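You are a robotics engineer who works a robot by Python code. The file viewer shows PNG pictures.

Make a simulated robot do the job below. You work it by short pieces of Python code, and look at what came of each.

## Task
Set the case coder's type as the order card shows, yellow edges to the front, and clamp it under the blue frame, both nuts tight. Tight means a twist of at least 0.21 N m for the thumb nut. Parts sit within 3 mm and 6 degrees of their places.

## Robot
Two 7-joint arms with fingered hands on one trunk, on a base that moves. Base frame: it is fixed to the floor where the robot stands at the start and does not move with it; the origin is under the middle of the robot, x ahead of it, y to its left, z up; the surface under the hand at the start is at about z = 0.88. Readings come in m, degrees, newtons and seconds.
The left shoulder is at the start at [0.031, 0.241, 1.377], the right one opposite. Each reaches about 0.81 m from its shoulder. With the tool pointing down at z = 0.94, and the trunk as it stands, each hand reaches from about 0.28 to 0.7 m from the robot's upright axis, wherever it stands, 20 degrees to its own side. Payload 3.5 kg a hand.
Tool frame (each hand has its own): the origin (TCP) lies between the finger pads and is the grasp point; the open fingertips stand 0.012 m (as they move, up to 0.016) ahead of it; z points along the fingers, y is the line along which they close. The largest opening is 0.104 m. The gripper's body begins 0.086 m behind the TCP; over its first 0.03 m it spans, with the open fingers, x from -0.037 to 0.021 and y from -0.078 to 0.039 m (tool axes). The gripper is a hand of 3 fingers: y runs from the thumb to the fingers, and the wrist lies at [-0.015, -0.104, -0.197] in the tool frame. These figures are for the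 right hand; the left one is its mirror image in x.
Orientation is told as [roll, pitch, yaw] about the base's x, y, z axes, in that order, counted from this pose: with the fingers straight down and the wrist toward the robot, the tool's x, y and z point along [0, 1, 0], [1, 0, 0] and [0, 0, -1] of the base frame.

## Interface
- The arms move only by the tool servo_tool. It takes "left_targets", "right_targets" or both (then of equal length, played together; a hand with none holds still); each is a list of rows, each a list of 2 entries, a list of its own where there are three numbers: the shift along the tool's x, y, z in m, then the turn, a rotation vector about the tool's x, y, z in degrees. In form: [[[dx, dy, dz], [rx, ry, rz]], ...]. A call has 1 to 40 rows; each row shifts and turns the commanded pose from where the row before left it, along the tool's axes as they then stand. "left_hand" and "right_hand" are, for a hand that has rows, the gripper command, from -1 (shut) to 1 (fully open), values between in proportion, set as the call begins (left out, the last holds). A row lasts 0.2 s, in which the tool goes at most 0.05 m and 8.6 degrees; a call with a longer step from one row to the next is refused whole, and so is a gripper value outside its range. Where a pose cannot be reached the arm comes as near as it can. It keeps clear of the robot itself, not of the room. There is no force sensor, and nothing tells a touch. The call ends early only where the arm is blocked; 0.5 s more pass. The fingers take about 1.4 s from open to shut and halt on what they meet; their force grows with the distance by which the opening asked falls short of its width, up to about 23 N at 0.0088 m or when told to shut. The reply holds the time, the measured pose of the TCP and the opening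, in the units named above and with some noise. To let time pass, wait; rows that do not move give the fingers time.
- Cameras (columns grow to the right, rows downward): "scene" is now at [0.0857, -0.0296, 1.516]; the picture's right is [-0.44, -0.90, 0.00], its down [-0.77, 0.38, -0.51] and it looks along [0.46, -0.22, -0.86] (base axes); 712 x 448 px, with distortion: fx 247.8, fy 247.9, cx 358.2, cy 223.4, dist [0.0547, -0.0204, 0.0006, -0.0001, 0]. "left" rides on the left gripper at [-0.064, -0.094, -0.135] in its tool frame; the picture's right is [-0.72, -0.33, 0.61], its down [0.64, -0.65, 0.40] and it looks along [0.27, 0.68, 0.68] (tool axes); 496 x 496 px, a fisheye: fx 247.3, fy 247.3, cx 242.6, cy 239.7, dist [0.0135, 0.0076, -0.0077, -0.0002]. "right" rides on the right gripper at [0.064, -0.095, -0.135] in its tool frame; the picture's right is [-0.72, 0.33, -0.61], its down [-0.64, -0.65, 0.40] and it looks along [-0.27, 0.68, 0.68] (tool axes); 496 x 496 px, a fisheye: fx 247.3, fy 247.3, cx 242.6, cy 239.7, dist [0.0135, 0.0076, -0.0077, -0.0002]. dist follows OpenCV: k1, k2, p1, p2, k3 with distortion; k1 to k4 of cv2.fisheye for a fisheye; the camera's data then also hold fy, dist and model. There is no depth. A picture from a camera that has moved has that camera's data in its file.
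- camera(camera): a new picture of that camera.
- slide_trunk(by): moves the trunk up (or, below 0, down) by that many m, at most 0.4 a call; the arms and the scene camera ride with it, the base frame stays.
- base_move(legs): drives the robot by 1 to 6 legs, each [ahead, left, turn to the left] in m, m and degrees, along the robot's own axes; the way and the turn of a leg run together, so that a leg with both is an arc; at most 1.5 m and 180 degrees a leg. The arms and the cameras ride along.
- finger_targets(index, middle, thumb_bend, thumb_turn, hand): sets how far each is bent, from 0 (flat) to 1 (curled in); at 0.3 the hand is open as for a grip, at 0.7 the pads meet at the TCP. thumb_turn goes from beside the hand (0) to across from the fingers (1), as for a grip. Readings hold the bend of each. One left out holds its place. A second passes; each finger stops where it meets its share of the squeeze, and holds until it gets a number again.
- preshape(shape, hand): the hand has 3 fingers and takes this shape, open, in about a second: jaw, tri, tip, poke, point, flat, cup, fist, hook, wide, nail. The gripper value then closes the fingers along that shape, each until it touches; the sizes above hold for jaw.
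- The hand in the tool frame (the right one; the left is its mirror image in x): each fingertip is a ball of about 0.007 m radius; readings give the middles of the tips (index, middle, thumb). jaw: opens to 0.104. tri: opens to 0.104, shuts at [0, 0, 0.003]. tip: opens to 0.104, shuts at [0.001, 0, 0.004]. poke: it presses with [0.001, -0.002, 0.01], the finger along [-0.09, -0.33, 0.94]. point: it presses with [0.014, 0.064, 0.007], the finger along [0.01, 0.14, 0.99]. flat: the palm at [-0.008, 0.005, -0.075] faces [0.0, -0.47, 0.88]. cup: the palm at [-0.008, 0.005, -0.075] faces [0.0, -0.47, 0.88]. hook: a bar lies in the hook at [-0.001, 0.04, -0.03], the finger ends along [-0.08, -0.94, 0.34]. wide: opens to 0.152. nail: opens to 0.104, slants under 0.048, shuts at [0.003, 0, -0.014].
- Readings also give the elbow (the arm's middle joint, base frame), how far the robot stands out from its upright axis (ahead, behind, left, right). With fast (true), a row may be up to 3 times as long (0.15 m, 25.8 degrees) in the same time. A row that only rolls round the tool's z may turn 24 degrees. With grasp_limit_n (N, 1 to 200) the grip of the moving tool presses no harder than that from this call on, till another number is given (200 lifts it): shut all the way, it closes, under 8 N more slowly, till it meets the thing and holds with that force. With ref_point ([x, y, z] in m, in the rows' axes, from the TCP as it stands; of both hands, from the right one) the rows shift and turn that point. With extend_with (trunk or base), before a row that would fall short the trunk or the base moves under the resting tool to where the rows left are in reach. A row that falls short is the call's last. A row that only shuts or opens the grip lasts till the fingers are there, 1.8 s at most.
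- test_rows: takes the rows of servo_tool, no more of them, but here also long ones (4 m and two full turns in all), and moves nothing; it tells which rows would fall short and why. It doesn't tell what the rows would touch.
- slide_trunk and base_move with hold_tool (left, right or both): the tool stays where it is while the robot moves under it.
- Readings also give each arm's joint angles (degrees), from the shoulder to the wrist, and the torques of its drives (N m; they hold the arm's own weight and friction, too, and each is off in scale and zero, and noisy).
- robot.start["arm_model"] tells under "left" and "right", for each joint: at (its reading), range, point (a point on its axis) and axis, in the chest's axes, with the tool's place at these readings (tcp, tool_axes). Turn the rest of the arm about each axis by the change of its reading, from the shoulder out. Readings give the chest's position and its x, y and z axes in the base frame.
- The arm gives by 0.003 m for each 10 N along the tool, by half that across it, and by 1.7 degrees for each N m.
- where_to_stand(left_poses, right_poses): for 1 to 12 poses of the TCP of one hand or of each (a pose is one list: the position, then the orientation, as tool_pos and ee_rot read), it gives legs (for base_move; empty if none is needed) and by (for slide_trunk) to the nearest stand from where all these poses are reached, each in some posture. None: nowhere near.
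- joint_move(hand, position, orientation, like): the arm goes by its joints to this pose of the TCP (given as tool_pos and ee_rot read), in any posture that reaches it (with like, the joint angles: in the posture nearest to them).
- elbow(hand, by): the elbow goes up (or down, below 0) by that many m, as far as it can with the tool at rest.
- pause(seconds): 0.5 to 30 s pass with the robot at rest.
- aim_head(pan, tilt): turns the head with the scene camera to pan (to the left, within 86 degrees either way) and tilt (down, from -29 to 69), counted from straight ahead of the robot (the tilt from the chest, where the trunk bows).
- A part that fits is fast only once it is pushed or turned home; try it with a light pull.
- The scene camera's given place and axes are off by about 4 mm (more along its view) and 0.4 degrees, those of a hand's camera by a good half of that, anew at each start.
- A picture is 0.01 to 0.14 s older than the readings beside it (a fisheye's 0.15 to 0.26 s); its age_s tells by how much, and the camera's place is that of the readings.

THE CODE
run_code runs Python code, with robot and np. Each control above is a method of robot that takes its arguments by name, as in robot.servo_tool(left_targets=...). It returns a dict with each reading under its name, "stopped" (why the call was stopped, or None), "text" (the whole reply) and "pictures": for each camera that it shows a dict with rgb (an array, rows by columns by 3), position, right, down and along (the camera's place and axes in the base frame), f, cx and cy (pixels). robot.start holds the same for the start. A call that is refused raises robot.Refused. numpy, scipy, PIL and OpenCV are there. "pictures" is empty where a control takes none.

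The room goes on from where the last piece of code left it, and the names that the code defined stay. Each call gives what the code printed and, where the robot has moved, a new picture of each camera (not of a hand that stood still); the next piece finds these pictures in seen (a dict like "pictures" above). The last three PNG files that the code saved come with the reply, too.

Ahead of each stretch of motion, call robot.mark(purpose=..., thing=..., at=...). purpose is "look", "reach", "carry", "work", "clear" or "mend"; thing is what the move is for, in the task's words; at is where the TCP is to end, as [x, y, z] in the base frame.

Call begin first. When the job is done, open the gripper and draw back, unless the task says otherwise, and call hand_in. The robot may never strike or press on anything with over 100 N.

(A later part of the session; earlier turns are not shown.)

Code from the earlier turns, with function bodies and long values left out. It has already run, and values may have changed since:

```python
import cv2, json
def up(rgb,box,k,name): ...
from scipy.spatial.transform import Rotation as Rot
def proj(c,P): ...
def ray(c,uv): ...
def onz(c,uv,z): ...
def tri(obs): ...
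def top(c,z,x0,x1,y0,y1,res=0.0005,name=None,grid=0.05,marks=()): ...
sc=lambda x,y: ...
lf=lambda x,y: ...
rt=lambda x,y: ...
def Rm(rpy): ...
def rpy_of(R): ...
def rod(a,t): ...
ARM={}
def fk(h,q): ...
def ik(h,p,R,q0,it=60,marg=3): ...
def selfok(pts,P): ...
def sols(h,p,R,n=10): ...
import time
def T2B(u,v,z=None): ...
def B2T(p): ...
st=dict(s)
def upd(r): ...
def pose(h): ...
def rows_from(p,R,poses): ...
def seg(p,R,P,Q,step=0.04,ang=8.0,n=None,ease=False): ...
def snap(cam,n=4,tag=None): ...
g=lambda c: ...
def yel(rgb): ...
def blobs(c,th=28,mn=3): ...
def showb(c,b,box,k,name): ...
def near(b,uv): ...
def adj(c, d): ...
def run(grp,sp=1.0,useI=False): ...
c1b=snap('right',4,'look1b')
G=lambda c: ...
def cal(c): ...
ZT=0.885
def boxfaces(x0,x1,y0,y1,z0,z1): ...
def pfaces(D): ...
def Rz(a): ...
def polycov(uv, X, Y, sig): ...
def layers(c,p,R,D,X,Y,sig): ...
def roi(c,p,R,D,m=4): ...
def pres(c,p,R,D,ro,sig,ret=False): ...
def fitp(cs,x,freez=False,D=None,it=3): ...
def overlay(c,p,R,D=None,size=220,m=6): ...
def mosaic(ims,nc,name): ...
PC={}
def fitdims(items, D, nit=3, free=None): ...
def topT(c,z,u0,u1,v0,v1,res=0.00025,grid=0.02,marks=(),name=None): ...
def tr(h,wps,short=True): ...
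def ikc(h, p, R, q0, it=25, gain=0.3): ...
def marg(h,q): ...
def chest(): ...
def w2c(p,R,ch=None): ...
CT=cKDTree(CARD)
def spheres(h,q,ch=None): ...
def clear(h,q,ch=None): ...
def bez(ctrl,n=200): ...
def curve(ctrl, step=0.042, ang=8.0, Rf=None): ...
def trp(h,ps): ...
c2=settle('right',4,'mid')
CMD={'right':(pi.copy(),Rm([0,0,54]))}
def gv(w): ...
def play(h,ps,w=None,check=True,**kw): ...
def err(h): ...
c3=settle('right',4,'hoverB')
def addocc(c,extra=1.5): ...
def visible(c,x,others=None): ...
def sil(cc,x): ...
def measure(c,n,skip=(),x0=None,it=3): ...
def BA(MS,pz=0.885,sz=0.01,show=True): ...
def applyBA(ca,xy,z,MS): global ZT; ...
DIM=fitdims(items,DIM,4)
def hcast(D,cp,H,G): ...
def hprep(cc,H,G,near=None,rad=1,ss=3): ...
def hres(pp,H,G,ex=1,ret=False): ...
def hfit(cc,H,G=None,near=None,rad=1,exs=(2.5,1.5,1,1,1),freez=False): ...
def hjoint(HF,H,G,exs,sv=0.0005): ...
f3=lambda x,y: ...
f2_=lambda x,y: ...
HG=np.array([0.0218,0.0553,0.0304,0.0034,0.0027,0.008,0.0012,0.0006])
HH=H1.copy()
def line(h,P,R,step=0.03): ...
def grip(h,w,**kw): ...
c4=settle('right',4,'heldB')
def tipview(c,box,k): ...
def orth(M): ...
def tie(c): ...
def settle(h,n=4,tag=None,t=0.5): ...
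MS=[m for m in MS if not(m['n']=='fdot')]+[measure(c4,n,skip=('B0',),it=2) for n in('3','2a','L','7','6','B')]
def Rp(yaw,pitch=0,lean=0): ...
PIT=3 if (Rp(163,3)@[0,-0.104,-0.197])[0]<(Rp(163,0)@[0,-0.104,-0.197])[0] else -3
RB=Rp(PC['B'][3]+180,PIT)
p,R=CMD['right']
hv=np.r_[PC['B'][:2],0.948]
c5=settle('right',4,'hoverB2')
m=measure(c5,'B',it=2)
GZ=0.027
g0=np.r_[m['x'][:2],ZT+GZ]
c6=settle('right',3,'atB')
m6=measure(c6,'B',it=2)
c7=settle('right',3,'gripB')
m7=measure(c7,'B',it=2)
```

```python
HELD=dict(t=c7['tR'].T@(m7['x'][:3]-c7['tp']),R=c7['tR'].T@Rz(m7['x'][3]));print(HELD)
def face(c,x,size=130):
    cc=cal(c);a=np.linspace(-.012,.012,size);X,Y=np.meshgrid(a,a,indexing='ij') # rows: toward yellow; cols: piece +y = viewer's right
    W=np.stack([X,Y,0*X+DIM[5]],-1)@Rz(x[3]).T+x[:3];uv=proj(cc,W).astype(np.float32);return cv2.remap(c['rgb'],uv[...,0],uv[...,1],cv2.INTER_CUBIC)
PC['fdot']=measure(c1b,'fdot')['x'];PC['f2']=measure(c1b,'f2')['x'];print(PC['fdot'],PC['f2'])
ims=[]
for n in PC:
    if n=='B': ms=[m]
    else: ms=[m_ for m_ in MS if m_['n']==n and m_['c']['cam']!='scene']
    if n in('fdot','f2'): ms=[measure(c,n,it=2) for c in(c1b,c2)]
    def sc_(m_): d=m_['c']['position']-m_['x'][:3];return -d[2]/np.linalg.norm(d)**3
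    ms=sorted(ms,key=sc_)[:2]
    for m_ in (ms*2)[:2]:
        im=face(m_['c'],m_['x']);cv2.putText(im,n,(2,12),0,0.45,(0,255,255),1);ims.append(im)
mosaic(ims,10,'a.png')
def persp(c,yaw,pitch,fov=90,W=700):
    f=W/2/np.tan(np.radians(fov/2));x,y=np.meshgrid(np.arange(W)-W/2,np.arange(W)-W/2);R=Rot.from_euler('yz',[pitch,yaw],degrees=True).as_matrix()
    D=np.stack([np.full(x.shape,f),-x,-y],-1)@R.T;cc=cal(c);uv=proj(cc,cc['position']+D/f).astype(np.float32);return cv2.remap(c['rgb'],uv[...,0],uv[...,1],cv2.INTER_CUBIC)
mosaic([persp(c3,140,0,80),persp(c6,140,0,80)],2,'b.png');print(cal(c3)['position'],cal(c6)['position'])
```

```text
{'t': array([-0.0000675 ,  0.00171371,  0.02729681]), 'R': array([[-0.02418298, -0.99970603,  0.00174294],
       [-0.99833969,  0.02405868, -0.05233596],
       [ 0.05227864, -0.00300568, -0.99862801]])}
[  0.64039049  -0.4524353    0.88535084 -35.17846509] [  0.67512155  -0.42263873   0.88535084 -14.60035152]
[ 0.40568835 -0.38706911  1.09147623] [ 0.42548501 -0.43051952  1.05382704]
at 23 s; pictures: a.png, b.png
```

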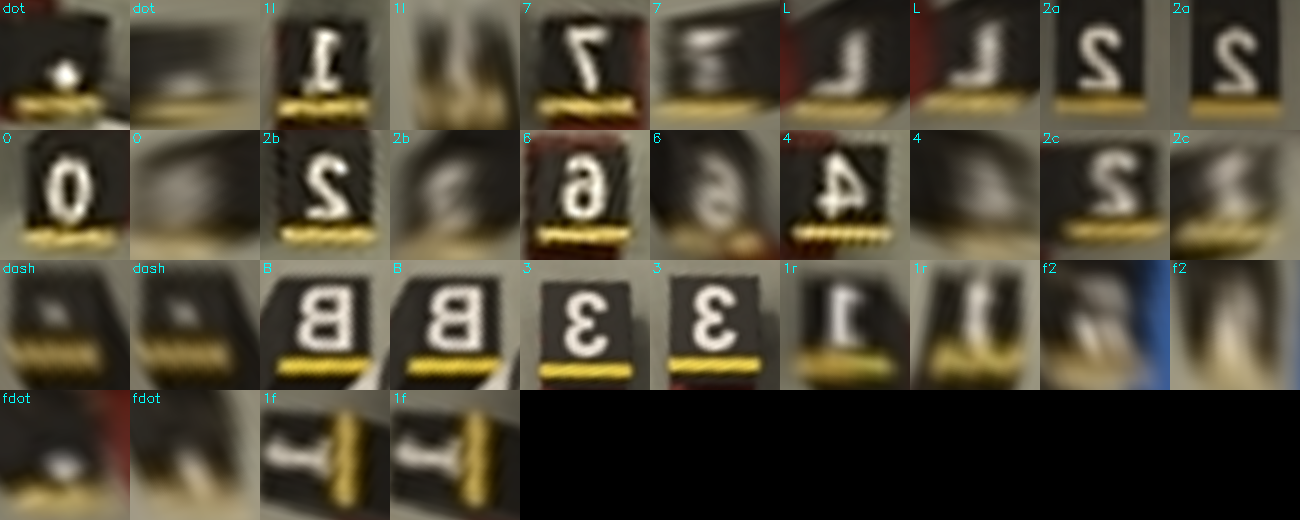

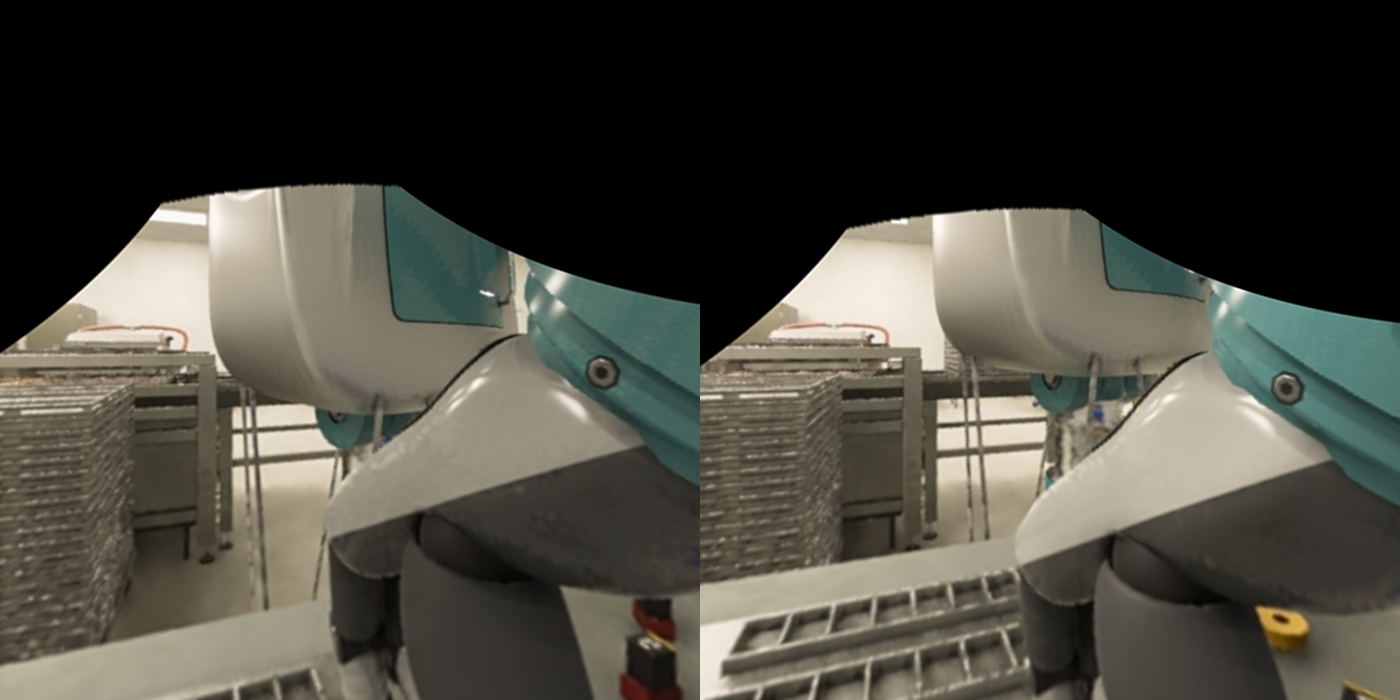

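```python
PC['1f'][3]=-58;PC['1f']=measure(c2,'1f')['x'];print(PC['1f'])
TH=-19.8
print('holder',B2T(HH[:2]),{n:(B2T(x[:2]).round(3).tolist(),round((x[3]-TH)%360-180)) for n,x in PC.items()})
def brod(a,t):
    K=np.array([[0,-a[2],a[1]],[a[2],0,-a[0]],[-a[1],a[0],0]]);return np.eye(3)+np.sin(t)[:,None,None]*K+(1-np.cos(t))[:,None,None]*(K@K)
def bfk(h,q):
    m=ARM[h];N=len(q);R=np.tile(np.eye(3),(N,1,1));t=np.zeros((N,3));pts=[];axs=[]
    for i in range(7):
        pts.append(R@m['pt'][i]+t);axs.append(R@m['ax'][i]);Ri=brod(m['ax'][i],np.radians(q[:,i]-m['at'][i]))
        t=t+(R@(m['pt'][i]-Ri@m['pt'][i])[...,None])[...,0];R=R@Ri
    return R@m['tcp']+t,R@m['R'],np.stack(pts,1),np.stack(axs,1)
def bik(h,p,R,q0,it=45):
    lo,hi=ARM[h]['rng'].T;mid=(lo+hi)/2;hw=(hi-lo)/2;q=np.broadcast_to(np.array(q0,float),(len(p),7)).copy()
    for k in range(it):
        P,Q,pts,axs=bfk(h,q);e=np.c_[p-P,0.3*Rot.from_matrix(R@Q.transpose(0,2,1)).as_rotvec()]
        J=np.concatenate([np.cross(axs,P[:,None]-pts),0.3*axs],2).transpose(0,2,1);Ji=J.transpose(0,2,1)@np.linalg.inv(J@J.transpose(0,2,1)+1e-4*np.eye(6))
        dq=np.degrees((Ji@e[...,None])[...,0])
        if k<it-6:
            x=(q-mid)/hw;gr=-x**7*12;dq+=gr-(Ji@(J@gr[...,None]))[...,0]
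        dq*=np.minimum(1,15/(np.abs(dq).max(1,keepdims=True)+1e-9));q=np.clip(q+dq,lo+1,hi-1)
    P,Q,pts,axs=bfk(h,q);e=np.c_[p-P,0.3*Rot.from_matrix(R@Q.transpose(0,2,1)).as_rotvec()];ok=np.linalg.norm(e,axis=1)<1e-3
    return q,ok,P,Q,pts
SEED={-120:[30,10,-50,80,0,-108,130],-60:[23,17,-48,92,-8,-100,101],-20:[10,30,-37,104,0,-75,65],40:[24,45,-51,97,47,-43,0],100:[35,45,-55,78,96,-68,-88],160:[55,35,-80,65,98,-90,-138]}
def evalpose(ST,p,R,h='right'):
    # ST rows: u0,v0,heading(table),trunk dz; p,R in the base frame
    N=len(ST);b=T2B(ST[:,0],ST[:,1]).T;Rb=Rot.from_euler('z',(ST[:,2]+TH)[:,None],degrees=True).as_matrix()
    Cx=Rb@Rot.from_euler('y',1.8,degrees=True).as_matrix();c=np.c_[b,1.3785+ST[:,3]]+Rb@[0.011,0,0]
    pc=(Cx.transpose(0,2,1)@(p-c)[...,None])[...,0];Rc=Cx.transpose(0,2,1)@R
    yw=np.degrees(np.arctan2(Rc[:,1,1],Rc[:,0,1]));yw=np.where(yw<-140,yw+360,yw);ks=sorted(SEED);q0=np.stack([np.interp(yw,ks,[SEED[k][j] for k in ks]) for j in range(7)],1)
    q,ok,P,Q,pts=bik(h,pc,Rc,q0);lo,hi=ARM[h]['rng'].T;mg=np.minimum(q-lo,hi-q);mg[:,3]=np.minimum(q[:,3]-15,hi[3]-q[:,3]);mg=mg.min(1)
    S=[(pts[:,3]+(pts[:,5]-pts[:,3])*t,0.05 if t<0.7 else 0.045) for t in np.linspace(0,1,6)]+[(P+Q@np.array(v),r_) for v,r_ in[([-.012,-.075,-.16],.04),([-.01,-.04,-.115],.035),([-.005,.01,-.08],.03),([0.068,-0.105,-0.145],0.028)]]
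    sc=np.full(N,9.);cc=np.full(N,9.)
    for x,r_ in S:
        d=np.abs(x-[0,0,-0.13])-[0.06,0.11,0.18];sc=np.minimum(sc,np.linalg.norm(np.maximum(d,0),axis=1)-0.05-r_)
        w=(Cx@x[...,None])[...,0]+c;cc=np.minimum(cc,np.minimum(CT.query(w)[0],w[:,2]-0.92)-r_)
    score=np.where(ok,np.minimum(mg,np.minimum(sc,cc)*500),-99)
    return score,q,np.c_[mg,sc,cc]
def slot(r_,i,H=None):
    H=HH if H is None else H;return H[:3]+Rz(H[3])@np.array([(0.5 if r_=='b' else -0.5)*HG[1],(4.5-i)*HG[0],0])
import itertools
ST=np.array(list(itertools.product([0,-0.04],np.arange(-0.5,0.11,0.05),[0,20,35,50,65,80],[0,-0.1,-0.2])),float);print(len(ST))
t0=time.time()
for n,sl in(('f2',('b',8)),('fdot',('b',3))):
  for nm,dy,py,lams in(('side',90,-90,(0,-20,-35,20,35)),('rev',0,180,(35,50,-35,-50))):
    for lam in lams:
        a=evalpose(ST,PC[n][:3]+[0,0,GZ],Rp(PC[n][3]+dy,0,lam))[0];b=evalpose(ST,slot(*sl)+[0,0,GZ+.01],Rp(TH+py,0,lam))[0];i=np.argmax(np.minimum(a,b))
        print(n,nm,lam,'pick',a.max().round(),ST[a.argmax()].round(2),'place',b.max().round(),ST[b.argmax()].round(2),'both',min(a[i],b[i]).round(),ST[i].round(2))
print(time.time()-t0)
```

```text
[  0.16827942  -0.16608832   0.88535084 -57.26072952]
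holder [ 0.31541238 -0.2492158 ] {'dot': ([0.39, 0.226], -174), '1l': ([0.386, 0.135], 95), '7': ([0.438, 0.089], 1), 'L': ([0.442, 0.023], -15), '2a': ([0.442, -0.095], -62), '0': ([0.302, 0.177], -14), '2b': ([0.3, 0.09], -34), '6': ([0.344, 0.022], -94), '4': ([0.231, 0.164], -134), '2c': ([0.274, -0.059], -168), 'dash': ([0.218, -0.016], 91), 'B': ([0.458, -0.206], -177), '3': ([0.483, -0.236], -154), '1r': ([0.646, -0.243], 24), 'f2': ([0.778, -0.169], -175), 'fdot': ([0.756, -0.209], 165), '1f': ([0.215, -0.099], 143)}
468
f2 side 0 pick 21.0 [ 0.  -0.3 80.  -0.2] place 32.0 [-0.04  0.1  65.    0.  ] both -99.0 [ 0.  -0.5  0.   0. ]
f2 side -20 pick 20.0 [ 0.   -0.35 80.   -0.1 ] place 30.0 [-0.04 -0.   80.    0.  ] both 19.0 [ 0.   -0.45 80.   -0.1 ]
f2 side -35 pick 15.0 [ 0.  -0.4 80.  -0.1] place 26.0 [ 0.   0.1 80.   0. ] both 15.0 [-0.04 -0.05 35.   -0.2 ]
f2 side 20 pick -99.0 [ 0.  -0.5  0.   0. ] place 29.0 [-0.04  0.1  65.    0.  ] both -99.0 [ 0.  -0.5  0.   0. ]
f2 side 35 pick -99.0 [ 0.  -0.5  0.   0. ] place 23.0 [0.   0.05 0.   0.  ] both -99.0 [ 0.  -0.5  0.   0. ]
f2 rev 35 pick 13.0 [ 0.   -0.35 65.    0.  ] place 23.0 [ 0.  -0.5 80.   0. ] both 13.0 [ 0.   -0.35 65.    0.  ]
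f2 rev 50 pick 5.0 [ 0.   -0.45 65.   -0.1 ] place 16.0 [-0.04 -0.5  80.    0.  ] both 5.0 [ 0.   -0.45 65.   -0.1 ]
f2 rev -35 pick -14.0 [-0.04  0.1  50.    0.  ] place 26.0 [-0.04 -0.5  20.    0.  ] both -17.0 [ 0.   -0.15 50.   -0.2 ]
f2 rev -50 pick -14.0 [ 0.  -0.2 80.  -0.1] place 14.0 [-0.04 -0.45  0.   -0.1 ] both -16.0 [ 0.  -0.2 50.  -0.2]
fdot side 0 pick 21.0 [ 0.   -0.15 65.   -0.1 ] place 27.0 [ 0.   -0.35 80.    0.  ] both 21.0 [ 0.  -0.3 80.   0. ]
fdot side -20 pick 20.0 [ 0.  -0.  50.  -0.1] place 30.0 [-0.04  0.1  80.    0.  ] both 19.0 [ 0.   -0.35 80.   -0.1 ]
fdot side -35 pick 15.0 [ 0.   -0.05 50.   -0.1 ] place 24.0 [-0.04  0.05 50.    0.  ] both 15.0 [-0.04 -0.   50.    0.  ]
fdot side 20 pick 18.0 [ 0.   -0.35 80.   -0.2 ] place 23.0 [-0.04  0.1  80.    0.  ] both 5.0 [ 0.   -0.35 80.   -0.2 ]
fdot side 35 pick -99.0 [ 0.  -0.5  0.   0. ] place 23.0 [-0.04  0.1   0.    0.  ] both -99.0 [ 0.  -0.5  0.   0. ]
fdot rev 35 pick 4.0 [-0.04 -0.1  50.   -0.1 ] place 23.0 [ 0.   -0.45 80.    0.  ] both 4.0 [-0.04 -0.1  50.   -0.1 ]
fdot rev 50 pick 5.0 [ 0.   -0.25 35.    0.  ] place 16.0 [ 0.   -0.35 65.    0.  ] both 5.0 [ 0.   -0.25 35.    0.  ]
fdot rev -35 pick -14.0 [ 0.   -0.25 65.   -0.1 ] place 26.0 [-0.04 -0.5  35.    0.  ] both -14.0 [ 0.   -0.25 65.   -0.1 ]
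fdot rev -50 pick -10.0 [ 0.    0.05 35.   -0.1 ] place 14.0 [-0.04 -0.45 65.   -0.2 ] both -11.0 [ 0.   0.1 80.   0. ]
9.971704244613647
at 23 s; pictures: none, as the robot has not moved
```

```python
SL={'B':('f',2),'4':('f',1),'dash':('f',3),'1l':('f',4),'2b':('f',5),'2c':('f',6),'1f':('f',7),'L':('f',8),'7':('b',1),'2a':('b',2),'dot':('b',3),'6':('b',4),'0':('b',5),'fdot':('b',6),'1r':('b',7),'f2':('b',8)}
def piece_score(ST,n,opts=((180,0),(0,180))):
    out=[]
    for dy,py in opts:
        a=np.minimum(*[evalpose(ST,PC[n][:3]+[0,0,GZ+dz],Rp(PC[n][3]+dy))[0] for dz in(0,0.05)]) if n!='B' else np.full(len(ST),99. if py==0 else -99.)
        b=np.minimum(*[evalpose(ST,slot(*SL[n])+[0,0,GZ+dz],Rp(TH+py))[0] for dz in(0,0.05)]);out.append(np.minimum(a,b))
    return np.array(out)
ST=np.array(list(itertools.product([0,-0.04,-0.08],np.arange(-0.2,0.21,0.05),[0,10,20,30,45,60],[0.05,0,-0.06])),float);print(len(ST))
near=[n for n in SL if n not in('fdot','f2')]
t0=time.time();SC={n:piece_score(ST,n) for n in near};print(time.time()-t0)
Mx=np.array([SC[n].max(0) for n in near]);tot=np.clip(Mx,-1,20).sum(0)+10*(Mx>5).sum(0)
for i in np.argsort(-tot)[:12]: print(ST[i].round(2),{n:('NR'[SC[n][:,i].argmax()]+str(int(SC[n][:,i].max()))) for n in near})
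```

```text
486
39.385568380355835
[-0.04  0.05 30.    0.05] {'B': 'N9', '4': 'N8', 'dash': 'N10', '1l': 'N12', '2b': 'R21', '2c': 'N16', '1f': 'N17', 'L': 'R15', '7': 'N12', '2a': 'R21', 'dot': 'R21', '6': 'R21', '0': 'R21', '1r': 'N18'}
[-0.08  0.05 30.    0.05] {'B': 'N12', '4': 'R14', 'dash': 'N13', '1l': 'N15', '2b': 'R21', '2c': 'N19', '1f': 'N19', 'L': 'N14', '7': 'N17', '2a': 'R21', 'dot': 'R21', '6': 'R21', '0': 'R17', '1r': 'N-99'}
[ 0.    0.05 30.    0.05] {'B': 'N7', '4': 'N6', 'dash': 'N8', '1l': 'N10', '2b': 'R21', '2c': 'N14', '1f': 'N16', 'L': 'R15', '7': 'R12', '2a': 'R21', 'dot': 'R20', '6': 'R21', '0': 'R21', '1r': 'N17'}
[-0.08 -0.05 45.    0.05] {'B': 'N6', '4': 'R21', 'dash': 'N7', '1l': 'N8', '2b': 'R21', '2c': 'R13', '1f': 'N12', 'L': 'N12', '7': 'N11', '2a': 'R21', 'dot': 'R21', '6': 'R21', '0': 'R21', '1r': 'N16'}
[-0.08 -0.15 60.    0.05] {'B': 'N5', '4': 'R21', 'dash': 'R21', '1l': 'N5', '2b': 'R21', '2c': 'R16', '1f': 'N7', 'L': 'R15', '7': 'N9', '2a': 'R21', 'dot': 'R21', '6': 'R21', '0': 'N8', '1r': 'N10'}
[-0.04 -0.   30.    0.05] {'B': 'N7', '4': 'N7', 'dash': 'N7', '1l': 'N8', '2b': 'R21', '2c': 'N11', '1f': 'N13', 'L': 'N15', '7': 'N11', '2a': 'R21', 'dot': 'R18', '6': 'R21', '0': 'R21', '1r': 'N17'}
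[-0.08 -0.   45.    0.05] {'B': 'N8', '4': 'R18', 'dash': 'N9', '1l': 'N11', '2b': 'R21', '2c': 'N10', '1f': 'N6', 'L': 'R10', '7': 'N11', '2a': 'R21', 'dot': 'R21', '6': 'R21', '0': 'R20', '1r': 'N6'}
[-0.04  0.1  10.    0.05] {'B': 'N16', '4': 'N7', 'dash': 'N17', '1l': 'N19', '2b': 'R19', '2c': 'R15', '1f': 'N11', 'L': 'N12', '7': 'N21', '2a': 'R19', 'dot': 'R17', '6': 'R14', '0': 'R11', '1r': 'N-99'}
[-0.08  0.05 20.    0.05] {'B': 'N14', '4': 'R12', 'dash': 'N15', '1l': 'N16', '2b': 'R21', '2c': 'R17', '1f': 'N12', 'L': 'N11', '7': 'N21', '2a': 'R20', 'dot': 'R16', '6': 'R19', '0': 'N5', '1r': 'N-99'}
[-0.08 -0.   30.    0.05] {'B': 'N10', '4': 'R13', 'dash': 'N10', '1l': 'N11', '2b': 'R21', '2c': 'R15', '1f': 'N16', 'L': 'N18', '7': 'N16', '2a': 'R21', 'dot': 'R18', '6': 'R21', '0': 'N10', '1r': 'N-99'}
[-0.08  0.1  10.    0.  ] {'B': 'N12', '4': 'R17', 'dash': 'N14', '1l': 'N16', '2b': 'R18', '2c': 'N20', '1f': 'N19', 'L': 'N14', '7': 'N20', '2a': 'N8', 'dot': 'R16', '6': 'R13', '0': 'R9', '1r': 'N-99'}
[-0.08 -0.1  45.    0.05] {'B': 'N7', '4': 'R21', 'dash': 'N6', '1l': 'N6', '2b': 'R21', '2c': 'R17', '1f': 'N8', 'L': 'N10', '7': 'N12', '2a': 'R21', 'dot': 'R12', '6': 'R21', '0': 'N11', '1r': 'N13'}
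at 23 s; pictures: none, as the robot has not moved
```

```python
ST=np.array(list(itertools.product([-0.06,-0.08,-0.10,-0.12],[0.03,0.06,0.09,0.12],[10,15,20,25,30],[0])),float)
SC={n:piece_score(ST,n) for n in near[:-1]};nn=near[:-1]
Mx=np.array([SC[n].max(0) for n in nn]);tot=np.clip(Mx,-1,20).sum(0)+6*Mx.min(0)
for i in np.argsort(-tot)[:6]: print(ST[i].round(2),{n:('N%d/R%d'%tuple(SC[n][:,i])) for n in nn})
ST=np.array(list(itertools.product([0.02,0,-0.03],np.arange(-0.5,-0.09,0.05),[50,60,70,80,90],[0,-0.06,-0.12])),float)
F={}
for n in('f2','fdot'):
    F[n]=np.array([np.minimum(evalpose(ST,PC[n][:3]+[0,0,GZ],Rp(PC[n][3]+90,0,lam))[0],np.minimum(*[evalpose(ST,slot(*SL[n])+[0,0,GZ+dz],Rp(TH-90,0,lam))[0] for dz in(0,.05)])) for lam in(0,-10,-20)])
for n in('1r','0'): F[n]=piece_score(ST,n)
Mx=np.array([F[n].max(0) for n in F]);tot=np.clip(Mx,-1,20).sum(0)+2*Mx.min(0)
for i in np.argsort(-tot)[:14]: print(ST[i].round(2),{n:F[n][:,i].round().tolist() for n in F})
```

```text
[-0.12  0.06 15.    0.  ] {'B': 'N14/R-99', '4': 'N-99/R21', 'dash': 'N15/R-99', '1l': 'N16/R-99', '2b': 'N-7/R20', '2c': 'N20/R15', '1f': 'N21/R3', 'L': 'N17/R-99', '7': 'N21/R-99', '2a': 'N9/R-99', 'dot': 'N-99/R14', '6': 'N-99/R13', '0': 'N16/R-99'}
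[-0.1   0.06 10.    0.  ] {'B': 'N13/R-99', '4': 'N-99/R20', 'dash': 'N14/R-99', '1l': 'N15/R-99', '2b': 'N-13/R20', '2c': 'N19/R16', '1f': 'N21/R-6', 'L': 'N21/R-99', '7': 'N21/R-99', '2a': 'N9/R-99', 'dot': 'N-99/R9', '6': 'N-99/R14', '0': 'N13/R-99'}
[-0.1   0.09 20.    0.  ] {'B': 'N10/R-99', '4': 'N9/R21', 'dash': 'N11/R-99', '1l': 'N12/R-99', '2b': 'N-17/R19', '2c': 'N14/R8', '1f': 'N15/R4', 'L': 'N16/R-99', '7': 'N17/R-99', '2a': 'N6/R20', 'dot': 'N-99/R18', '6': 'N-99/R15', '0': 'N0/R12'}
[-0.12  0.06 25.    0.  ] {'B': 'N9/R-99', '4': 'N8/R21', 'dash': 'N10/R-99', '1l': 'N12/R-99', '2b': 'N-14/R21', '2c': 'N14/R9', '1f': 'N15/R6', 'L': 'N15/R-99', '7': 'N17/R-99', '2a': 'N5/R21', 'dot': 'N-99/R21', '6': 'N-99/R18', '0': 'N10/R14'}
[-0.12  0.09 25.    0.  ] {'B': 'N11/R-99', '4': 'N9/R21', 'dash': 'N11/R-99', '1l': 'N13/R-99', '2b': 'N-10/R17', '2c': 'N15/R8', '1f': 'N16/R4', 'L': 'N17/R-99', '7': 'N18/R-99', '2a': 'N7/R20', 'dot': 'N-99/R16', '6': 'N-99/R13', '0': 'N9/R10'}
[-0.12  0.09 15.    0.  ] {'B': 'N15/R-99', '4': 'N10/R21', 'dash': 'N17/R-99', '1l': 'N18/R-99', '2b': 'N-7/R16', '2c': 'N21/R12', '1f': 'N16/R9', 'L': 'N15/R-99', '7': 'N21/R-99', '2a': 'N10/R-99', 'dot': 'N-99/R12', '6': 'N-99/R9', '0': 'N14/R-99'}
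[ 0.02 -0.25 70.    0.  ] {'f2': [-99.0, 3.0, 7.0], 'fdot': [4.0, 6.0, 11.0], '1r': [-99.0, 0.0], '0': [-99.0, 12.0]}
[ 0.02 -0.3  80.    0.  ] {'f2': [-99.0, 3.0, 7.0], 'fdot': [4.0, -99.0, 7.0], '1r': [-99.0, 1.0], '0': [-99.0, 11.0]}
[ 0.02 -0.1  60.    0.  ] {'f2': [-99.0, -99.0, 4.0], 'fdot': [-99.0, 1.0, 6.0], '1r': [1.0, -99.0], '0': [-99.0, 13.0]}
[ 0.02 -0.25 60.   -0.06] {'f2': [-99.0, -99.0, 3.0], 'fdot': [-99.0, 4.0, 8.0], '1r': [-99.0, 2.0], '0': [-99.0, 8.0]}
[ 0.02 -0.3  70.   -0.06] {'f2': [-99.0, -99.0, 2.0], 'fdot': [1.0, 4.0, 8.0], '1r': [-99.0, 3.0], '0': [-99.0, 6.0]}
[ 0.02 -0.35 90.    0.  ] {'f2': [-99.0, 3.0, -99.0], 'fdot': [5.0, -99.0, -99.0], '1r': [-99.0, 1.0], '0': [-99.0, 12.0]}
[ 0.   -0.25 60.   -0.06] {'f2': [-99.0, -99.0, 6.0], 'fdot': [2.0, 6.0, 11.0], '1r': [-99.0, -1.0], '0': [-99.0, 8.0]}
[-0.03 -0.3  70.   -0.12] {'f2': [-99.0, -99.0, 3.0], 'fdot': [-99.0, 3.0, 9.0], '1r': [-99.0, -0.0], '0': [-99.0, 9.0]}
[-0.03 -0.35 80.   -0.12] {'f2': [-99.0, -99.0, 3.0], 'fdot': [-99.0, 4.0, 9.0], '1r': [-99.0, 1.0], '0': [-99.0, 6.0]}
[ 0.02 -0.2  70.    0.  ] {'f2': [-99.0, -99.0, 5.0], 'fdot': [-99.0, 2.0, -99.0], '1r': [-99.0, -1.0], '0': [-99.0, 10.0]}
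[ 0.   -0.2  60.   -0.06] {'f2': [-99.0, -99.0, 2.0], 'fdot': [-99.0, -99.0, 5.0], '1r': [-99.0, -1.0], '0': [-99.0, 8.0]}
[ 0.02 -0.5  80.   -0.06] {'f2': [-99.0, -99.0, 18.0], 'fdot': [20.0, 20.0, 16.0], '1r': [-28.0, -99.0], '0': [-99.0, -99.0]}
[ 0.02 -0.45 80.   -0.06] {'f2': [-99.0, 10.0, 18.0], 'fdot': [20.0, 21.0, 18.0], '1r': [-99.0, -99.0], '0': [-99.0, -99.0]}
[ 0.02 -0.5  90.   -0.12] {'f2': [-99.0, -99.0, 14.0], 'fdot': [15.0, 16.0, 18.0], '1r': [-99.0, 5.0], '0': [-99.0, -99.0]}
at 23 s; pictures: none, as the robot has not moved
```

```python
SL['fdot']=('b',3);SL['dot']=('b',6)
ST=np.array(list(itertools.product([0.0,-0.02],np.arange(-0.55,0.06,0.05),[30,40,50,60,70,80,90],[0,-0.06,-0.1])),float)
F={}
for n in('f2','fdot'):
    F[n]=np.array([np.minimum(evalpose(ST,PC[n][:3]+[0,0,GZ],Rp(PC[n][3]+90,0,lam))[0],np.minimum(*[evalpose(ST,slot(*SL[n])+[0,0,GZ+dz],Rp(TH-90,0,lam))[0] for dz in(0,.04)])) for lam in(0,-10,-20,-30)])
F['B']=piece_score(ST,'B')[:1]
Mx=np.array([F[n].max(0) for n in F]);tot=Mx.min(0)*3+np.clip(Mx,-1,20).sum(0)
for i in np.argsort(-tot)[:10]: print(ST[i].round(2),{n:F[n][:,i].round().tolist() for n in F})
print();tot=Mx[:2].min(0)
for i in np.argsort(-tot)[:10]: print(ST[i].round(2),{n:F[n][:,i].round().tolist() for n in F})
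ST=np.array([[0,0,19.8,dz] for dz in(0,0.05,0.1)]);print(evalpose(ST,slot('f',2)+[0,0,GZ+.02],Rp(TH,3)))
```

```text
[ 0.  -0.4 90.   0. ] {'f2': [-99.0, -99.0, 13.0, -99.0], 'fdot': [18.0, -99.0, -99.0, -99.0], 'B': [-18.0]}
[ 0.   -0.35 80.    0.  ] {'f2': [-99.0, -99.0, 13.0, -99.0], 'fdot': [21.0, 21.0, 11.0, -99.0], 'B': [-22.0]}
[ 0.  -0.3 70.   0. ] {'f2': [-99.0, -99.0, 11.0, -99.0], 'fdot': [16.0, 21.0, 10.0, -99.0], 'B': [-24.0]}
[ 0.   -0.55 80.   -0.1 ] {'f2': [-99.0, -99.0, -99.0, 5.0], 'fdot': [-3.0, 12.0, 5.0, -99.0], 'B': [-20.0]}
[ 0.   -0.45 90.    0.  ] {'f2': [-99.0, -99.0, -2.0, -99.0], 'fdot': [9.0, 21.0, 8.0, -99.0], 'B': [-22.0]}
[ 0.  -0.4 80.   0. ] {'f2': [-99.0, -99.0, 8.0, -99.0], 'fdot': [14.0, 21.0, 9.0, -99.0], 'B': [-25.0]}
[-0.02 -0.35 70.   -0.06] {'f2': [-99.0, -99.0, 10.0, -99.0], 'fdot': [18.0, 19.0, 10.0, -99.0], 'B': [-31.0]}
[ 0.   -0.35 70.    0.  ] {'f2': [-99.0, -99.0, -1.0, -99.0], 'fdot': [8.0, 21.0, 9.0, -99.0], 'B': [-29.0]}
[ 0.   -0.45 90.   -0.06] {'f2': [-99.0, -99.0, 14.0, -99.0], 'fdot': [20.0, 21.0, 13.0, 1.0], 'B': [-35.0]}
[ 0.   -0.45 80.   -0.06] {'f2': [-99.0, -99.0, 16.0, 3.0], 'fdot': [19.0, 19.0, 11.0, 1.0], 'B': [-37.0]}

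[ 0.   -0.45 80.   -0.1 ] {'f2': [-99.0, -3.0, 17.0, 5.0], 'fdot': [17.0, 8.0, 15.0, 5.0], 'B': [-44.0]}
[ 0.  -0.4 70.  -0.1] {'f2': [-99.0, -99.0, 16.0, 6.0], 'fdot': [18.0, 17.0, 14.0, 4.0], 'B': [-47.0]}
[ 0.   -0.45 70.   -0.1 ] {'f2': [-99.0, -99.0, 16.0, 6.0], 'fdot': [16.0, 15.0, 10.0, 1.0], 'B': [-99.0]}
[ 0.   -0.45 80.   -0.06] {'f2': [-99.0, -99.0, 16.0, 3.0], 'fdot': [19.0, 19.0, 11.0, 1.0], 'B': [-37.0]}
[ 0.  -0.5 80.  -0.1] {'f2': [-99.0, -99.0, 17.0, 6.0], 'fdot': [16.0, 15.0, 11.0, 1.0], 'B': [-99.0]}
[ 0.   -0.35 60.   -0.1 ] {'f2': [-99.0, -99.0, 15.0, 3.0], 'fdot': [18.0, 17.0, 12.0, 2.0], 'B': [-48.0]}
[ 0.   -0.4  70.   -0.06] {'f2': [-99.0, -99.0, 15.0, 2.0], 'fdot': [20.0, 19.0, 11.0, -99.0], 'B': [-40.0]}
[ 0.   -0.45 90.   -0.06] {'f2': [-99.0, -99.0, 14.0, -99.0], 'fdot': [20.0, 21.0, 13.0, 1.0], 'B': [-35.0]}
[-0.02 -0.45 80.   -0.1 ] {'f2': [-99.0, -99.0, 14.0, 2.0], 'fdot': [16.0, 15.0, 11.0, 1.0], 'B': [-41.0]}
[-0.02 -0.4  70.   -0.1 ] {'f2': [-99.0, -99.0, 14.0, 2.0], 'fdot': [17.0, 16.0, 11.0, -99.0], 'B': [-43.0]}
(array([ 2.38616288, 12.97347546, 24.32452286]), array([[-26.39814703,  60.57095987, -36.54898968, 141.61383712, -14.69553571, -76.55631355,  88.66111197],
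       [-25.55230207,  55.05604765, -38.87636031, 131.02652454, -18.75105273, -69.4647075 ,  88.87579362],
       [-24.42657393,  49.02009529, -39.92915691, 119.67547714, -22.42776405, -62.1196772 ,  89.1953207 ]]), array([[ 2.38616288,  0.02659476,  0.07336167],
       [12.97347546,  0.02960959,  0.07336167],
       [24.32452286,  0.04977924,  0.07336167]]))
at 23 s; pictures: none, as the robot has not moved
```

```python
def pray(yaw,x,y,fov=80,W=700):
    f=W/2/np.tan(np.radians(fov/2));return Rz(yaw)@np.array([f,-(x-W/2),-(y-W/2)])
def plane(p,d1,d2): n=np.cross(d1,d2);n/=np.linalg.norm(n);return n,n@p
pl6=plane(cal(c6)['position'],pray(140,395,358),pray(140,390,435))
C2=cal(c2)
for nm,(a,b) in dict(near=((112,60),(58,350)),mid=((190,0),(163,260)),far=((237,0),(187,240))).items():
    d=ray(C2,[(a[0]/3,30+a[1]/3),(b[0]/3,30+b[1]/3)]);pl=plane(C2['position'],*d)
    print(nm,[np.linalg.solve(np.array([pl[0],pl6[0],[0,0,1]]),[pl[1],pl6[1],z_]).round(3) for z_ in(1.03,0.885,0.7)])
print(tr('left',[([0.30,0.36,1.17],Rm([0,0,0]))]))
print(tr('left',[([0.33,0.33,1.15],Rm([0,0,-10]))]))
```

```text
near [array([ 0.129, -0.124,  1.03 ]), array([ 0.117, -0.124,  0.885]), array([ 0.102, -0.125,  0.7  ])]
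mid [array([ 0.172, -0.168,  1.03 ]), array([ 0.206, -0.217,  0.885]), array([ 0.248, -0.279,  0.7  ])]
far [array([ 0.19 , -0.187,  1.03 ]), array([ 0.206, -0.217,  0.885]), array([ 0.226, -0.255,  0.7  ])]
left hand would fall short: row 1 (row 1: joint 4 at its end (1 is at the shoulder); short by 0.169 m and 0.0 degrees; the last pose is in reach with the trunk moved by 0.1 m; with extend_with the robot looks for a place from which the rows are in reach)
left hand would fall short: row 1 (row 1: joint 4 at its end (1 is at the shoulder); short by 0.083 m and 2.0 degrees; another posture of the arm reaches the last pose; with extend_with the robot looks for a place from which the rows are in reach)
at 23 s; pictures: scene
```

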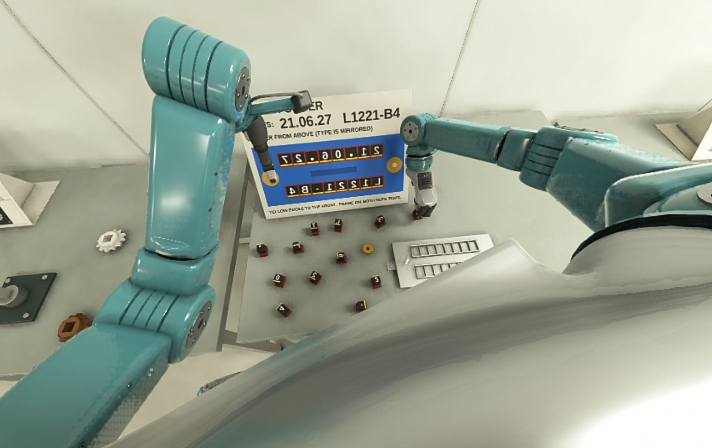

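```python
def persp2(c,yaw,pitch,fov=60,W=660):
    im=persp(c,yaw,pitch,fov,W);f=W/2/np.tan(np.radians(fov/2));R=Rot.from_euler('yz',[pitch,yaw],degrees=True).as_matrix();cp=cal(c)['position']
    for z_ in(0.3,0.5,0.7,0.885,1.03):
        d=R.T@(np.array([0,0,z_])-cp);cv2.circle(im,(int(W/2-f*d[1]/d[0]),int(W/2-f*d[2]/d[0])),3,(255,0,255),-1)
    return im
mosaic([persp2(c2,112,35),persp2(c1b,115,30),persp2(c4,138,15),persp2(c6,138,10)],2,'a.png')
for c in(c2,c1b,c4,c6): print(cal(c)['position'])
```

```text
[ 0.23590512 -0.40813902  1.17707023]
[ 0.35387475 -0.56075199  1.23820102]
[ 0.40649176 -0.3867429   1.09853284]
[ 0.42548501 -0.43051952  1.05382704]
at 23 s; pictures: a.png
```

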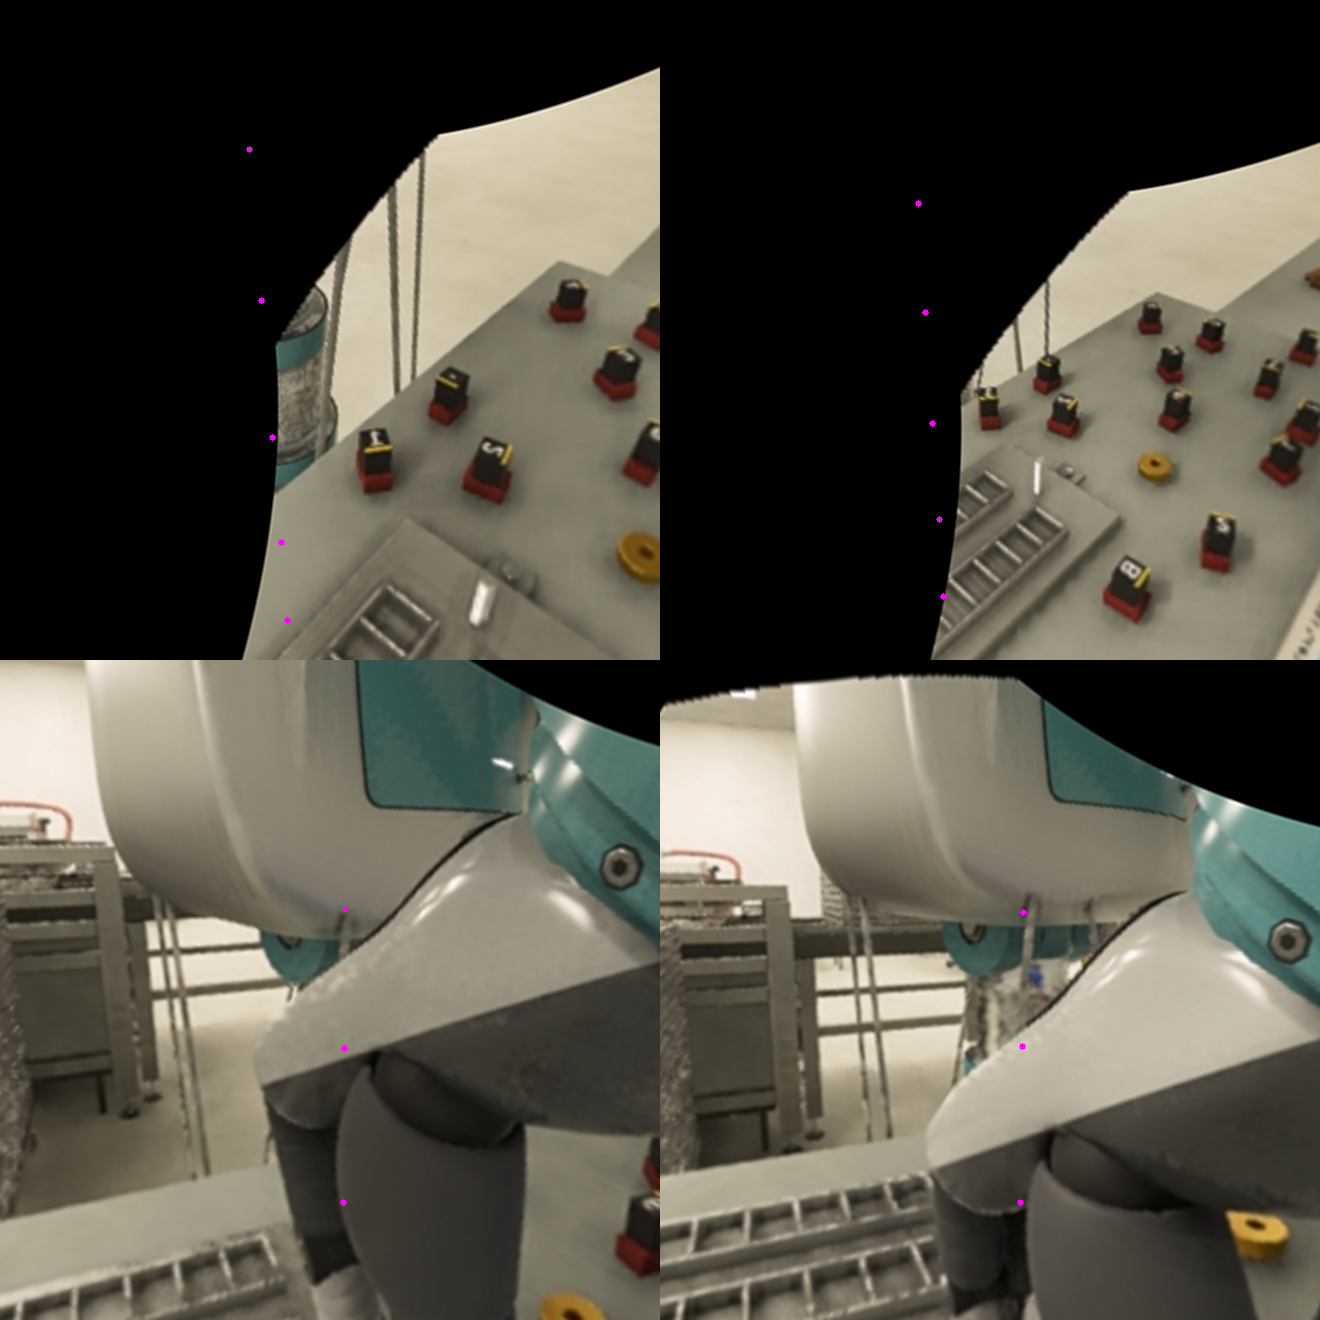

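```python
import inspect
def selfd(x):
    d=np.abs(x-[0,0,-0.13])-[0.06,0.11,0.18];a=np.linalg.norm(np.maximum(d,0),axis=1)-0.05
    b=np.hypot(np.maximum(np.hypot(x[:,0],x[:,1])-0.175,0),np.maximum(x[:,2]+0.17,0));return np.minimum(a,b)
def evalpose(ST,p,R,h='right'):
    N=len(ST);b=T2B(ST[:,0],ST[:,1]).T;Rb=Rot.from_euler('z',(ST[:,2]+TH)[:,None],degrees=True).as_matrix()
    Cx=Rb@Rot.from_euler('y',1.8,degrees=True).as_matrix();c=np.c_[b,1.3785+ST[:,3]]+Rb@[0.011,0,0]
    pc=(Cx.transpose(0,2,1)@(p-c)[...,None])[...,0];Rc=Cx.transpose(0,2,1)@R
    yw=np.degrees(np.arctan2(Rc[:,1,1],Rc[:,0,1]));yw=np.where(yw<-140,yw+360,yw);ks=sorted(SEED);q0=np.stack([np.interp(yw,ks,[SEED[k][j] for k in ks]) for j in range(7)],1)
    q,ok,P,Q,pts=bik(h,pc,Rc,q0);lo,hi=ARM[h]['rng'].T;mg=np.minimum(q-lo,hi-q);mg[:,3]=np.minimum(q[:,3]-15,hi[3]-q[:,3]);mg=mg.min(1)
    S=[(pts[:,3]+(pts[:,5]-pts[:,3])*t,0.05 if t<0.7 else 0.045) for t in np.linspace(0,1,6)]+[(P+Q@np.array(v),r_) for v,r_ in[([-.012,-.075,-.16],.04),([-.01,-.04,-.115],.035),([-.005,.01,-.08],.03),([0.068,-0.105,-0.145],0.028)]]
    sc=np.full(N,9.);cc=np.full(N,9.)
    for x,r_ in S:
        sc=np.minimum(sc,selfd(x)-r_);w=(Cx@x[...,None])[...,0]+c;cc=np.minimum(cc,np.minimum(CT.query(w)[0],w[:,2]-0.89)-r_)
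    return np.where(ok,np.minimum(mg,np.minimum(sc,cc)*500),-99),q,np.c_[mg,sc,cc]
ST=np.array(list(itertools.product([-0.03,-0.06,-0.09,-0.12,-0.15],[0,0.04,0.08,0.12,0.16],[0,10,20,30,40],[0,0.06])),float)
SC={n:piece_score(ST,n) for n in near}
for grp in(['B','4','dash','1l','2b','2c','1f','L'],['7','2a','6','0','dot','1r'],['2a','6','1r']):
    Mx=np.array([SC[n].max(0) for n in grp]);tot=np.clip(Mx,-1,20).sum(0)+6*Mx.min(0);print()
    for i in np.argsort(-tot)[:5]: print(ST[i].round(2),{n:('%d/%d'%tuple(SC[n][:,i])).replace('-99','x') for n in near})
```

```text
[-0.15  0.   30.    0.06] {'B': '20/x', '4': 'x/30', 'dash': '20/-39', '1l': '17/x', '2b': '13/22', '2c': '24/18', '1f': '26/12', 'L': '25/x', '7': '28/x', '2a': '15/x', 'dot': 'x/x', '6': '1/14', '0': '19/x', '1r': 'x/x'}
[-0.12  0.04 30.    0.06] {'B': '17/x', '4': '-2/22', 'dash': '18/-38', '1l': '20/x', '2b': '4/20', '2c': '24/17', '1f': '24/13', 'L': '16/x', '7': '24/x', '2a': '12/8', 'dot': 'x/8', '6': '0/15', '0': '12/x', '1r': 'x/x'}
[-0.12  0.   30.    0.06] {'B': '16/x', '4': 'x/22', 'dash': '17/x', '1l': '17/x', '2b': '5/26', '2c': '20/21', '1f': '22/-1', 'L': '24/x', '7': '23/x', '2a': '11/9', 'dot': 'x/13', '6': '1/20', '0': '19/x', '1r': 'x/x'}
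[-0.15  0.04 20.    0.  ] {'B': '15/x', '4': 'x/22', 'dash': '16/x', '1l': '17/x', '2b': '5/20', '2c': '20/17', '1f': '22/9', 'L': '17/x', '7': '25/x', '2a': '10/x', 'dot': 'x/6', '6': 'x/12', '0': '17/x', '1r': 'x/x'}
[-0.12  0.08 10.    0.  ] {'B': '18/x', '4': 'x/14', 'dash': '19/x', '1l': '20/x', '2b': '-4/15', '2c': '22/12', '1f': '26/8', 'L': '29/x', '7': '27/x', '2a': '12/x', 'dot': 'x/x', '6': 'x/6', '0': '12/x', '1r': 'x/x'}

[-0.03  0.04 30.    0.06] {'B': '10/x', '4': '9/-14', 'dash': '11/-50', '1l': '12/x', '2b': '-31/30', '2c': '16/-4', '1f': '19/-22', 'L': '14/15', '7': '13/x', '2a': '4/33', 'dot': 'x/21', '6': 'x/28', '0': '-20/24', '1r': '22/x'}
[-0.03  0.   30.    0.06] {'B': '8/x', '4': '5/-13', 'dash': '8/x', '1l': '10/x', '2b': '-34/35', '2c': '13/-7', '1f': '14/-30', 'L': '17/11', '7': '12/x', '2a': '4/33', 'dot': 'x/17', '6': 'x/33', '0': '-13/24', '1r': '18/x'}
[-0.06  0.   40.    0.06] {'B': '9/x', '4': '8/5', 'dash': '10/x', '1l': '11/1', '2b': '-25/31', '2c': '15/7', '1f': '14/-18', 'L': '9/15', '7': '12/x', '2a': '3/33', 'dot': 'x/21', '6': 'x/28', '0': '-3/25', '1r': '14/x'}
[-0.03  0.04 30.    0.  ] {'B': 'x/x', '4': 'x/-14', 'dash': 'x/x', '1l': '1/x', '2b': '-42/27', '2c': '5/x', '1f': '8/-23', 'L': '11/15', '7': '1/12', '2a': 'x/33', 'dot': 'x/21', '6': 'x/21', '0': '-29/28', '1r': '12/x'}
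[-0.03  0.08 30.    0.  ] {'B': 'x/x', '4': 'x/-14', 'dash': '2/x', '1l': '5/x', '2b': '-39/26', '2c': '10/x', '1f': '10/x', 'L': '5/12', '7': '3/12', '2a': '1/33', 'dot': 'x/17', '6': 'x/19', '0': '-35/21', '1r': '12/x'}

[-0.03  0.04 30.    0.06] {'B': '10/x', '4': '9/-14', 'dash': '11/-50', '1l': '12/x', '2b': '-31/30', '2c': '16/-4', '1f': '19/-22', 'L': '14/15', '7': '13/x', '2a': '4/33', 'dot': 'x/21', '6': 'x/28', '0': '-20/24', '1r': '22/x'}
[-0.03  0.   30.    0.06] {'B': '8/x', '4': '5/-13', 'dash': '8/x', '1l': '10/x', '2b': '-34/35', '2c': '13/-7', '1f': '14/-30', 'L': '17/11', '7': '12/x', '2a': '4/33', 'dot': 'x/17', '6': 'x/33', '0': '-13/24', '1r': '18/x'}
[-0.06  0.04 30.    0.  ] {'B': 'x/x', '4': 'x/-5', 'dash': '1/x', '1l': '3/x', '2b': '-36/31', '2c': '7/1', '1f': '10/-14', 'L': '13/15', '7': '5/x', '2a': 'x/30', 'dot': 'x/22', '6': 'x/26', '0': '-21/25', '1r': '15/x'}
[-0.06  0.08 30.    0.  ] {'B': '2/x', '4': '1/-13', 'dash': '4/x', '1l': '7/x', '2b': '-29/23', '2c': '12/x', '1f': '11/x', 'L': '6/10', '7': '7/12', '2a': '3/29', 'dot': 'x/15', '6': 'x/22', '0': '-24/19', '1r': '14/x'}
[-0.06  0.   40.    0.06] {'B': '9/x', '4': '8/5', 'dash': '10/x', '1l': '11/1', '2b': '-25/31', '2c': '15/7', '1f': '14/-18', 'L': '9/15', '7': '12/x', '2a': '3/33', 'dot': 'x/21', '6': 'x/28', '0': '-3/25', '1r': '14/x'}
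at 23 s; pictures: none, as the robot has not moved
```

```python
CMD['left']=(np.array([0.4709,-0.0187,1.1719]),Rm([0,0,0]))
pl=CMD['left'][0]
for via,end in [((0.50,0.25,1.15,-10),(0.36,0.45,1.12,-30)),((0.50,0.25,1.12,0),(0.38,0.38,1.08,-10)),((0.48,0.2,1.1,-20),(0.36,0.32,1.06,-40))]:
    ps=curve([np.r_[pl,0],via,end]);print(len(ps),trp('left',ps))
def stand_now():
    x,y,hd=st['robot x, y, heading'];return np.r_[B2T(np.array([x,y])),hd-TH]
def restand(p,R,a,b):
    # pose (p,R) as it lies to the robot at stand b, expressed for the robot at stand a
    Ra,Rb=Rz(a[2]+TH),Rz(b[2]+TH);pa,pb=np.r_[T2B(a[0],a[1]),0],np.r_[T2B(b[0],b[1]),0];return Ra@Rb.T@(p-pb)+pa,Ra@Rb.T@R
SR=np.array([-0.125,0.07,12.]);print(stand_now())
pt,Rt=restand(slot('f',2)+[0,0,GZ+0.05],Rp(TH,3),stand_now(),SR);print(pt,rpy_of(Rt))
p,R=CMD['right'];y0=PC['B'][3]+180
psR=curve([np.r_[p,y0],np.r_[p+[0,0,0.09],y0+5],np.r_[p[:2]+[-.01,0.01],1.0,120],np.r_[pt+[0,0,0.02],30],np.r_[pt,TH+19.8-12]],Rf=lambda a:Rp(a[0],3))
print(len(psR),trp('right',psR));print(np.array([np.r_[P,rpy_of(Q)[2]] for P,Q in psR]).round(3))
```

```text
13 every row is in reach
12 every row is in reach
11 every row is in reach
[ 0.00020698  0.00060594 19.9       ]
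[ 0.34969664 -0.34364268  0.97399467] [ -0.    3.  -11.9]
24 every row is in reach
[[  0.361  -0.348   0.937 163.205]
 [  0.359  -0.347   0.964 155.801]
 [  0.358  -0.346   0.975 147.996]
 [  0.357  -0.345   0.981 140.192]
 [  0.356  -0.345   0.985 132.387]
 [  0.356  -0.344   0.988 124.582]
 [  0.355  -0.344   0.99  116.778]
 [  0.354  -0.344   0.991 108.973]
 [  0.354  -0.343   0.992 101.168]
 [  0.353  -0.343   0.993  93.364]
 [  0.353  -0.343   0.993  85.559]
 [  0.352  -0.343   0.993  77.754]
 [  0.352  -0.343   0.992  69.949]
 [  0.351  -0.343   0.991  62.145]
 [  0.351  -0.343   0.991  54.34 ]
 [  0.351  -0.343   0.99   46.535]
 [  0.35   -0.343   0.988  38.731]
 [  0.35   -0.343   0.987  30.926]
 [  0.35   -0.343   0.985  23.121]
 [  0.35   -0.343   0.983  15.316]
 [  0.35   -0.343   0.981   7.512]
 [  0.35   -0.344   0.979  -0.293]
 [  0.35   -0.344   0.976  -8.098]
 [  0.35   -0.344   0.974 -12.   ]]
at 23 s; pictures: scene
```

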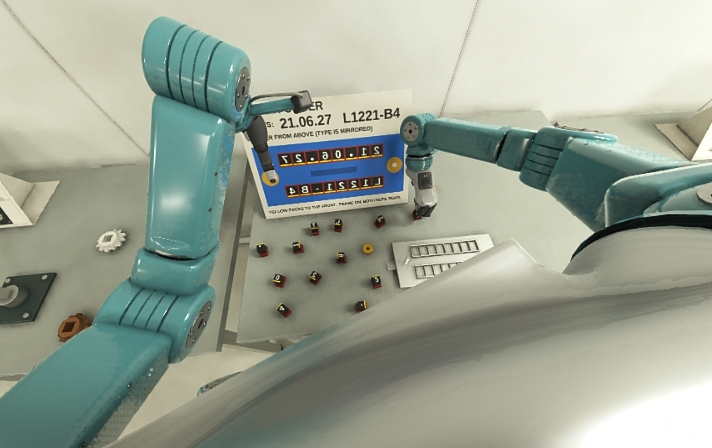

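```python
psL=curve([np.r_[pl,0],(0.48,0.22,1.17,-10),(0.35,0.44,1.13,-32)],step=0.028)
psL=psL+[psL[-1]]*(len(psR)-len(psL));assert len(psL)==len(psR)
rl,rr_=rows_from(*CMD['left'],psL),rows_from(*CMD['right'],psR)
t=robot.test_rows(left_targets=rl,right_targets=rr_)['text'];assert 'every row is in reach' in t,t
robot.mark(purpose='carry',thing='type B',at=(slot('f',2)+[0,0,GZ]).tolist())
r=upd(robot.servo_tool(left_targets=rl,right_targets=rr_));CMD['left']=psL[-1];CMD['right']=psR[-1];del PC['B']
print(st['right_width'],err('right'),st['right_joint angles'],st['left_joint angles'])
def base_legs(targets):
    a=stand_now();legs=[]
    for b in targets:
        d=Rz(-a[2])[:2,:2]@(np.array(b[:2])-a[:2]);legs.append([float(d[0]),float(d[1]),float(b[2]-a[2])]);a=np.array(b,float)
    return legs
def drive(targets):
    a=stand_now();legs=base_legs(targets);r=upd(robot.base_move(legs=legs));b=stand_now()
    for h in CMD: CMD[h]=restand(*CMD[h],b,a)
    print('legs',np.round(legs,3).tolist(),'now',b.round(4),'stands out',st['stands out']);return r
if st['right_width']>0.012:
    drive([SR]);print(err('right'),CMD['right'][0],slot('f',2))
    c8=settle('right',4,'overB');print(err('right'),st['right_width']);up(c8['rgb'],(100,150,400,450),4,'a.png')
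```

```text
0.0188 (array([ 1. , -1.5, -0.2]), array([-0.12, -0.08,  0.21])) [6.6, 72.2, -40.6, 126.2, 19.4, -60.7, 73.8] [-11.1, 53.1, 34.6, 114.9, 78.8, -86.1, -26.2]
legs [[-0.094, 0.108, -7.9]] now [-0.1201  0.075  11.7   ] stands out [0.423, 0.24, 0.574, 0.595]
(array([1.8, 3.8, 0.2]), array([-0.07, -0.19,  0.3 ])) [ 0.2090408  -0.27914405  0.97399467] [ 0.20478265 -0.2806816   0.89699467]
(array([1.7, 4.3, 0.3]), array([-0.07, -0.19,  0.3 ])) 0.0188
at 31 s; pictures: scene, right, left, a.png
```

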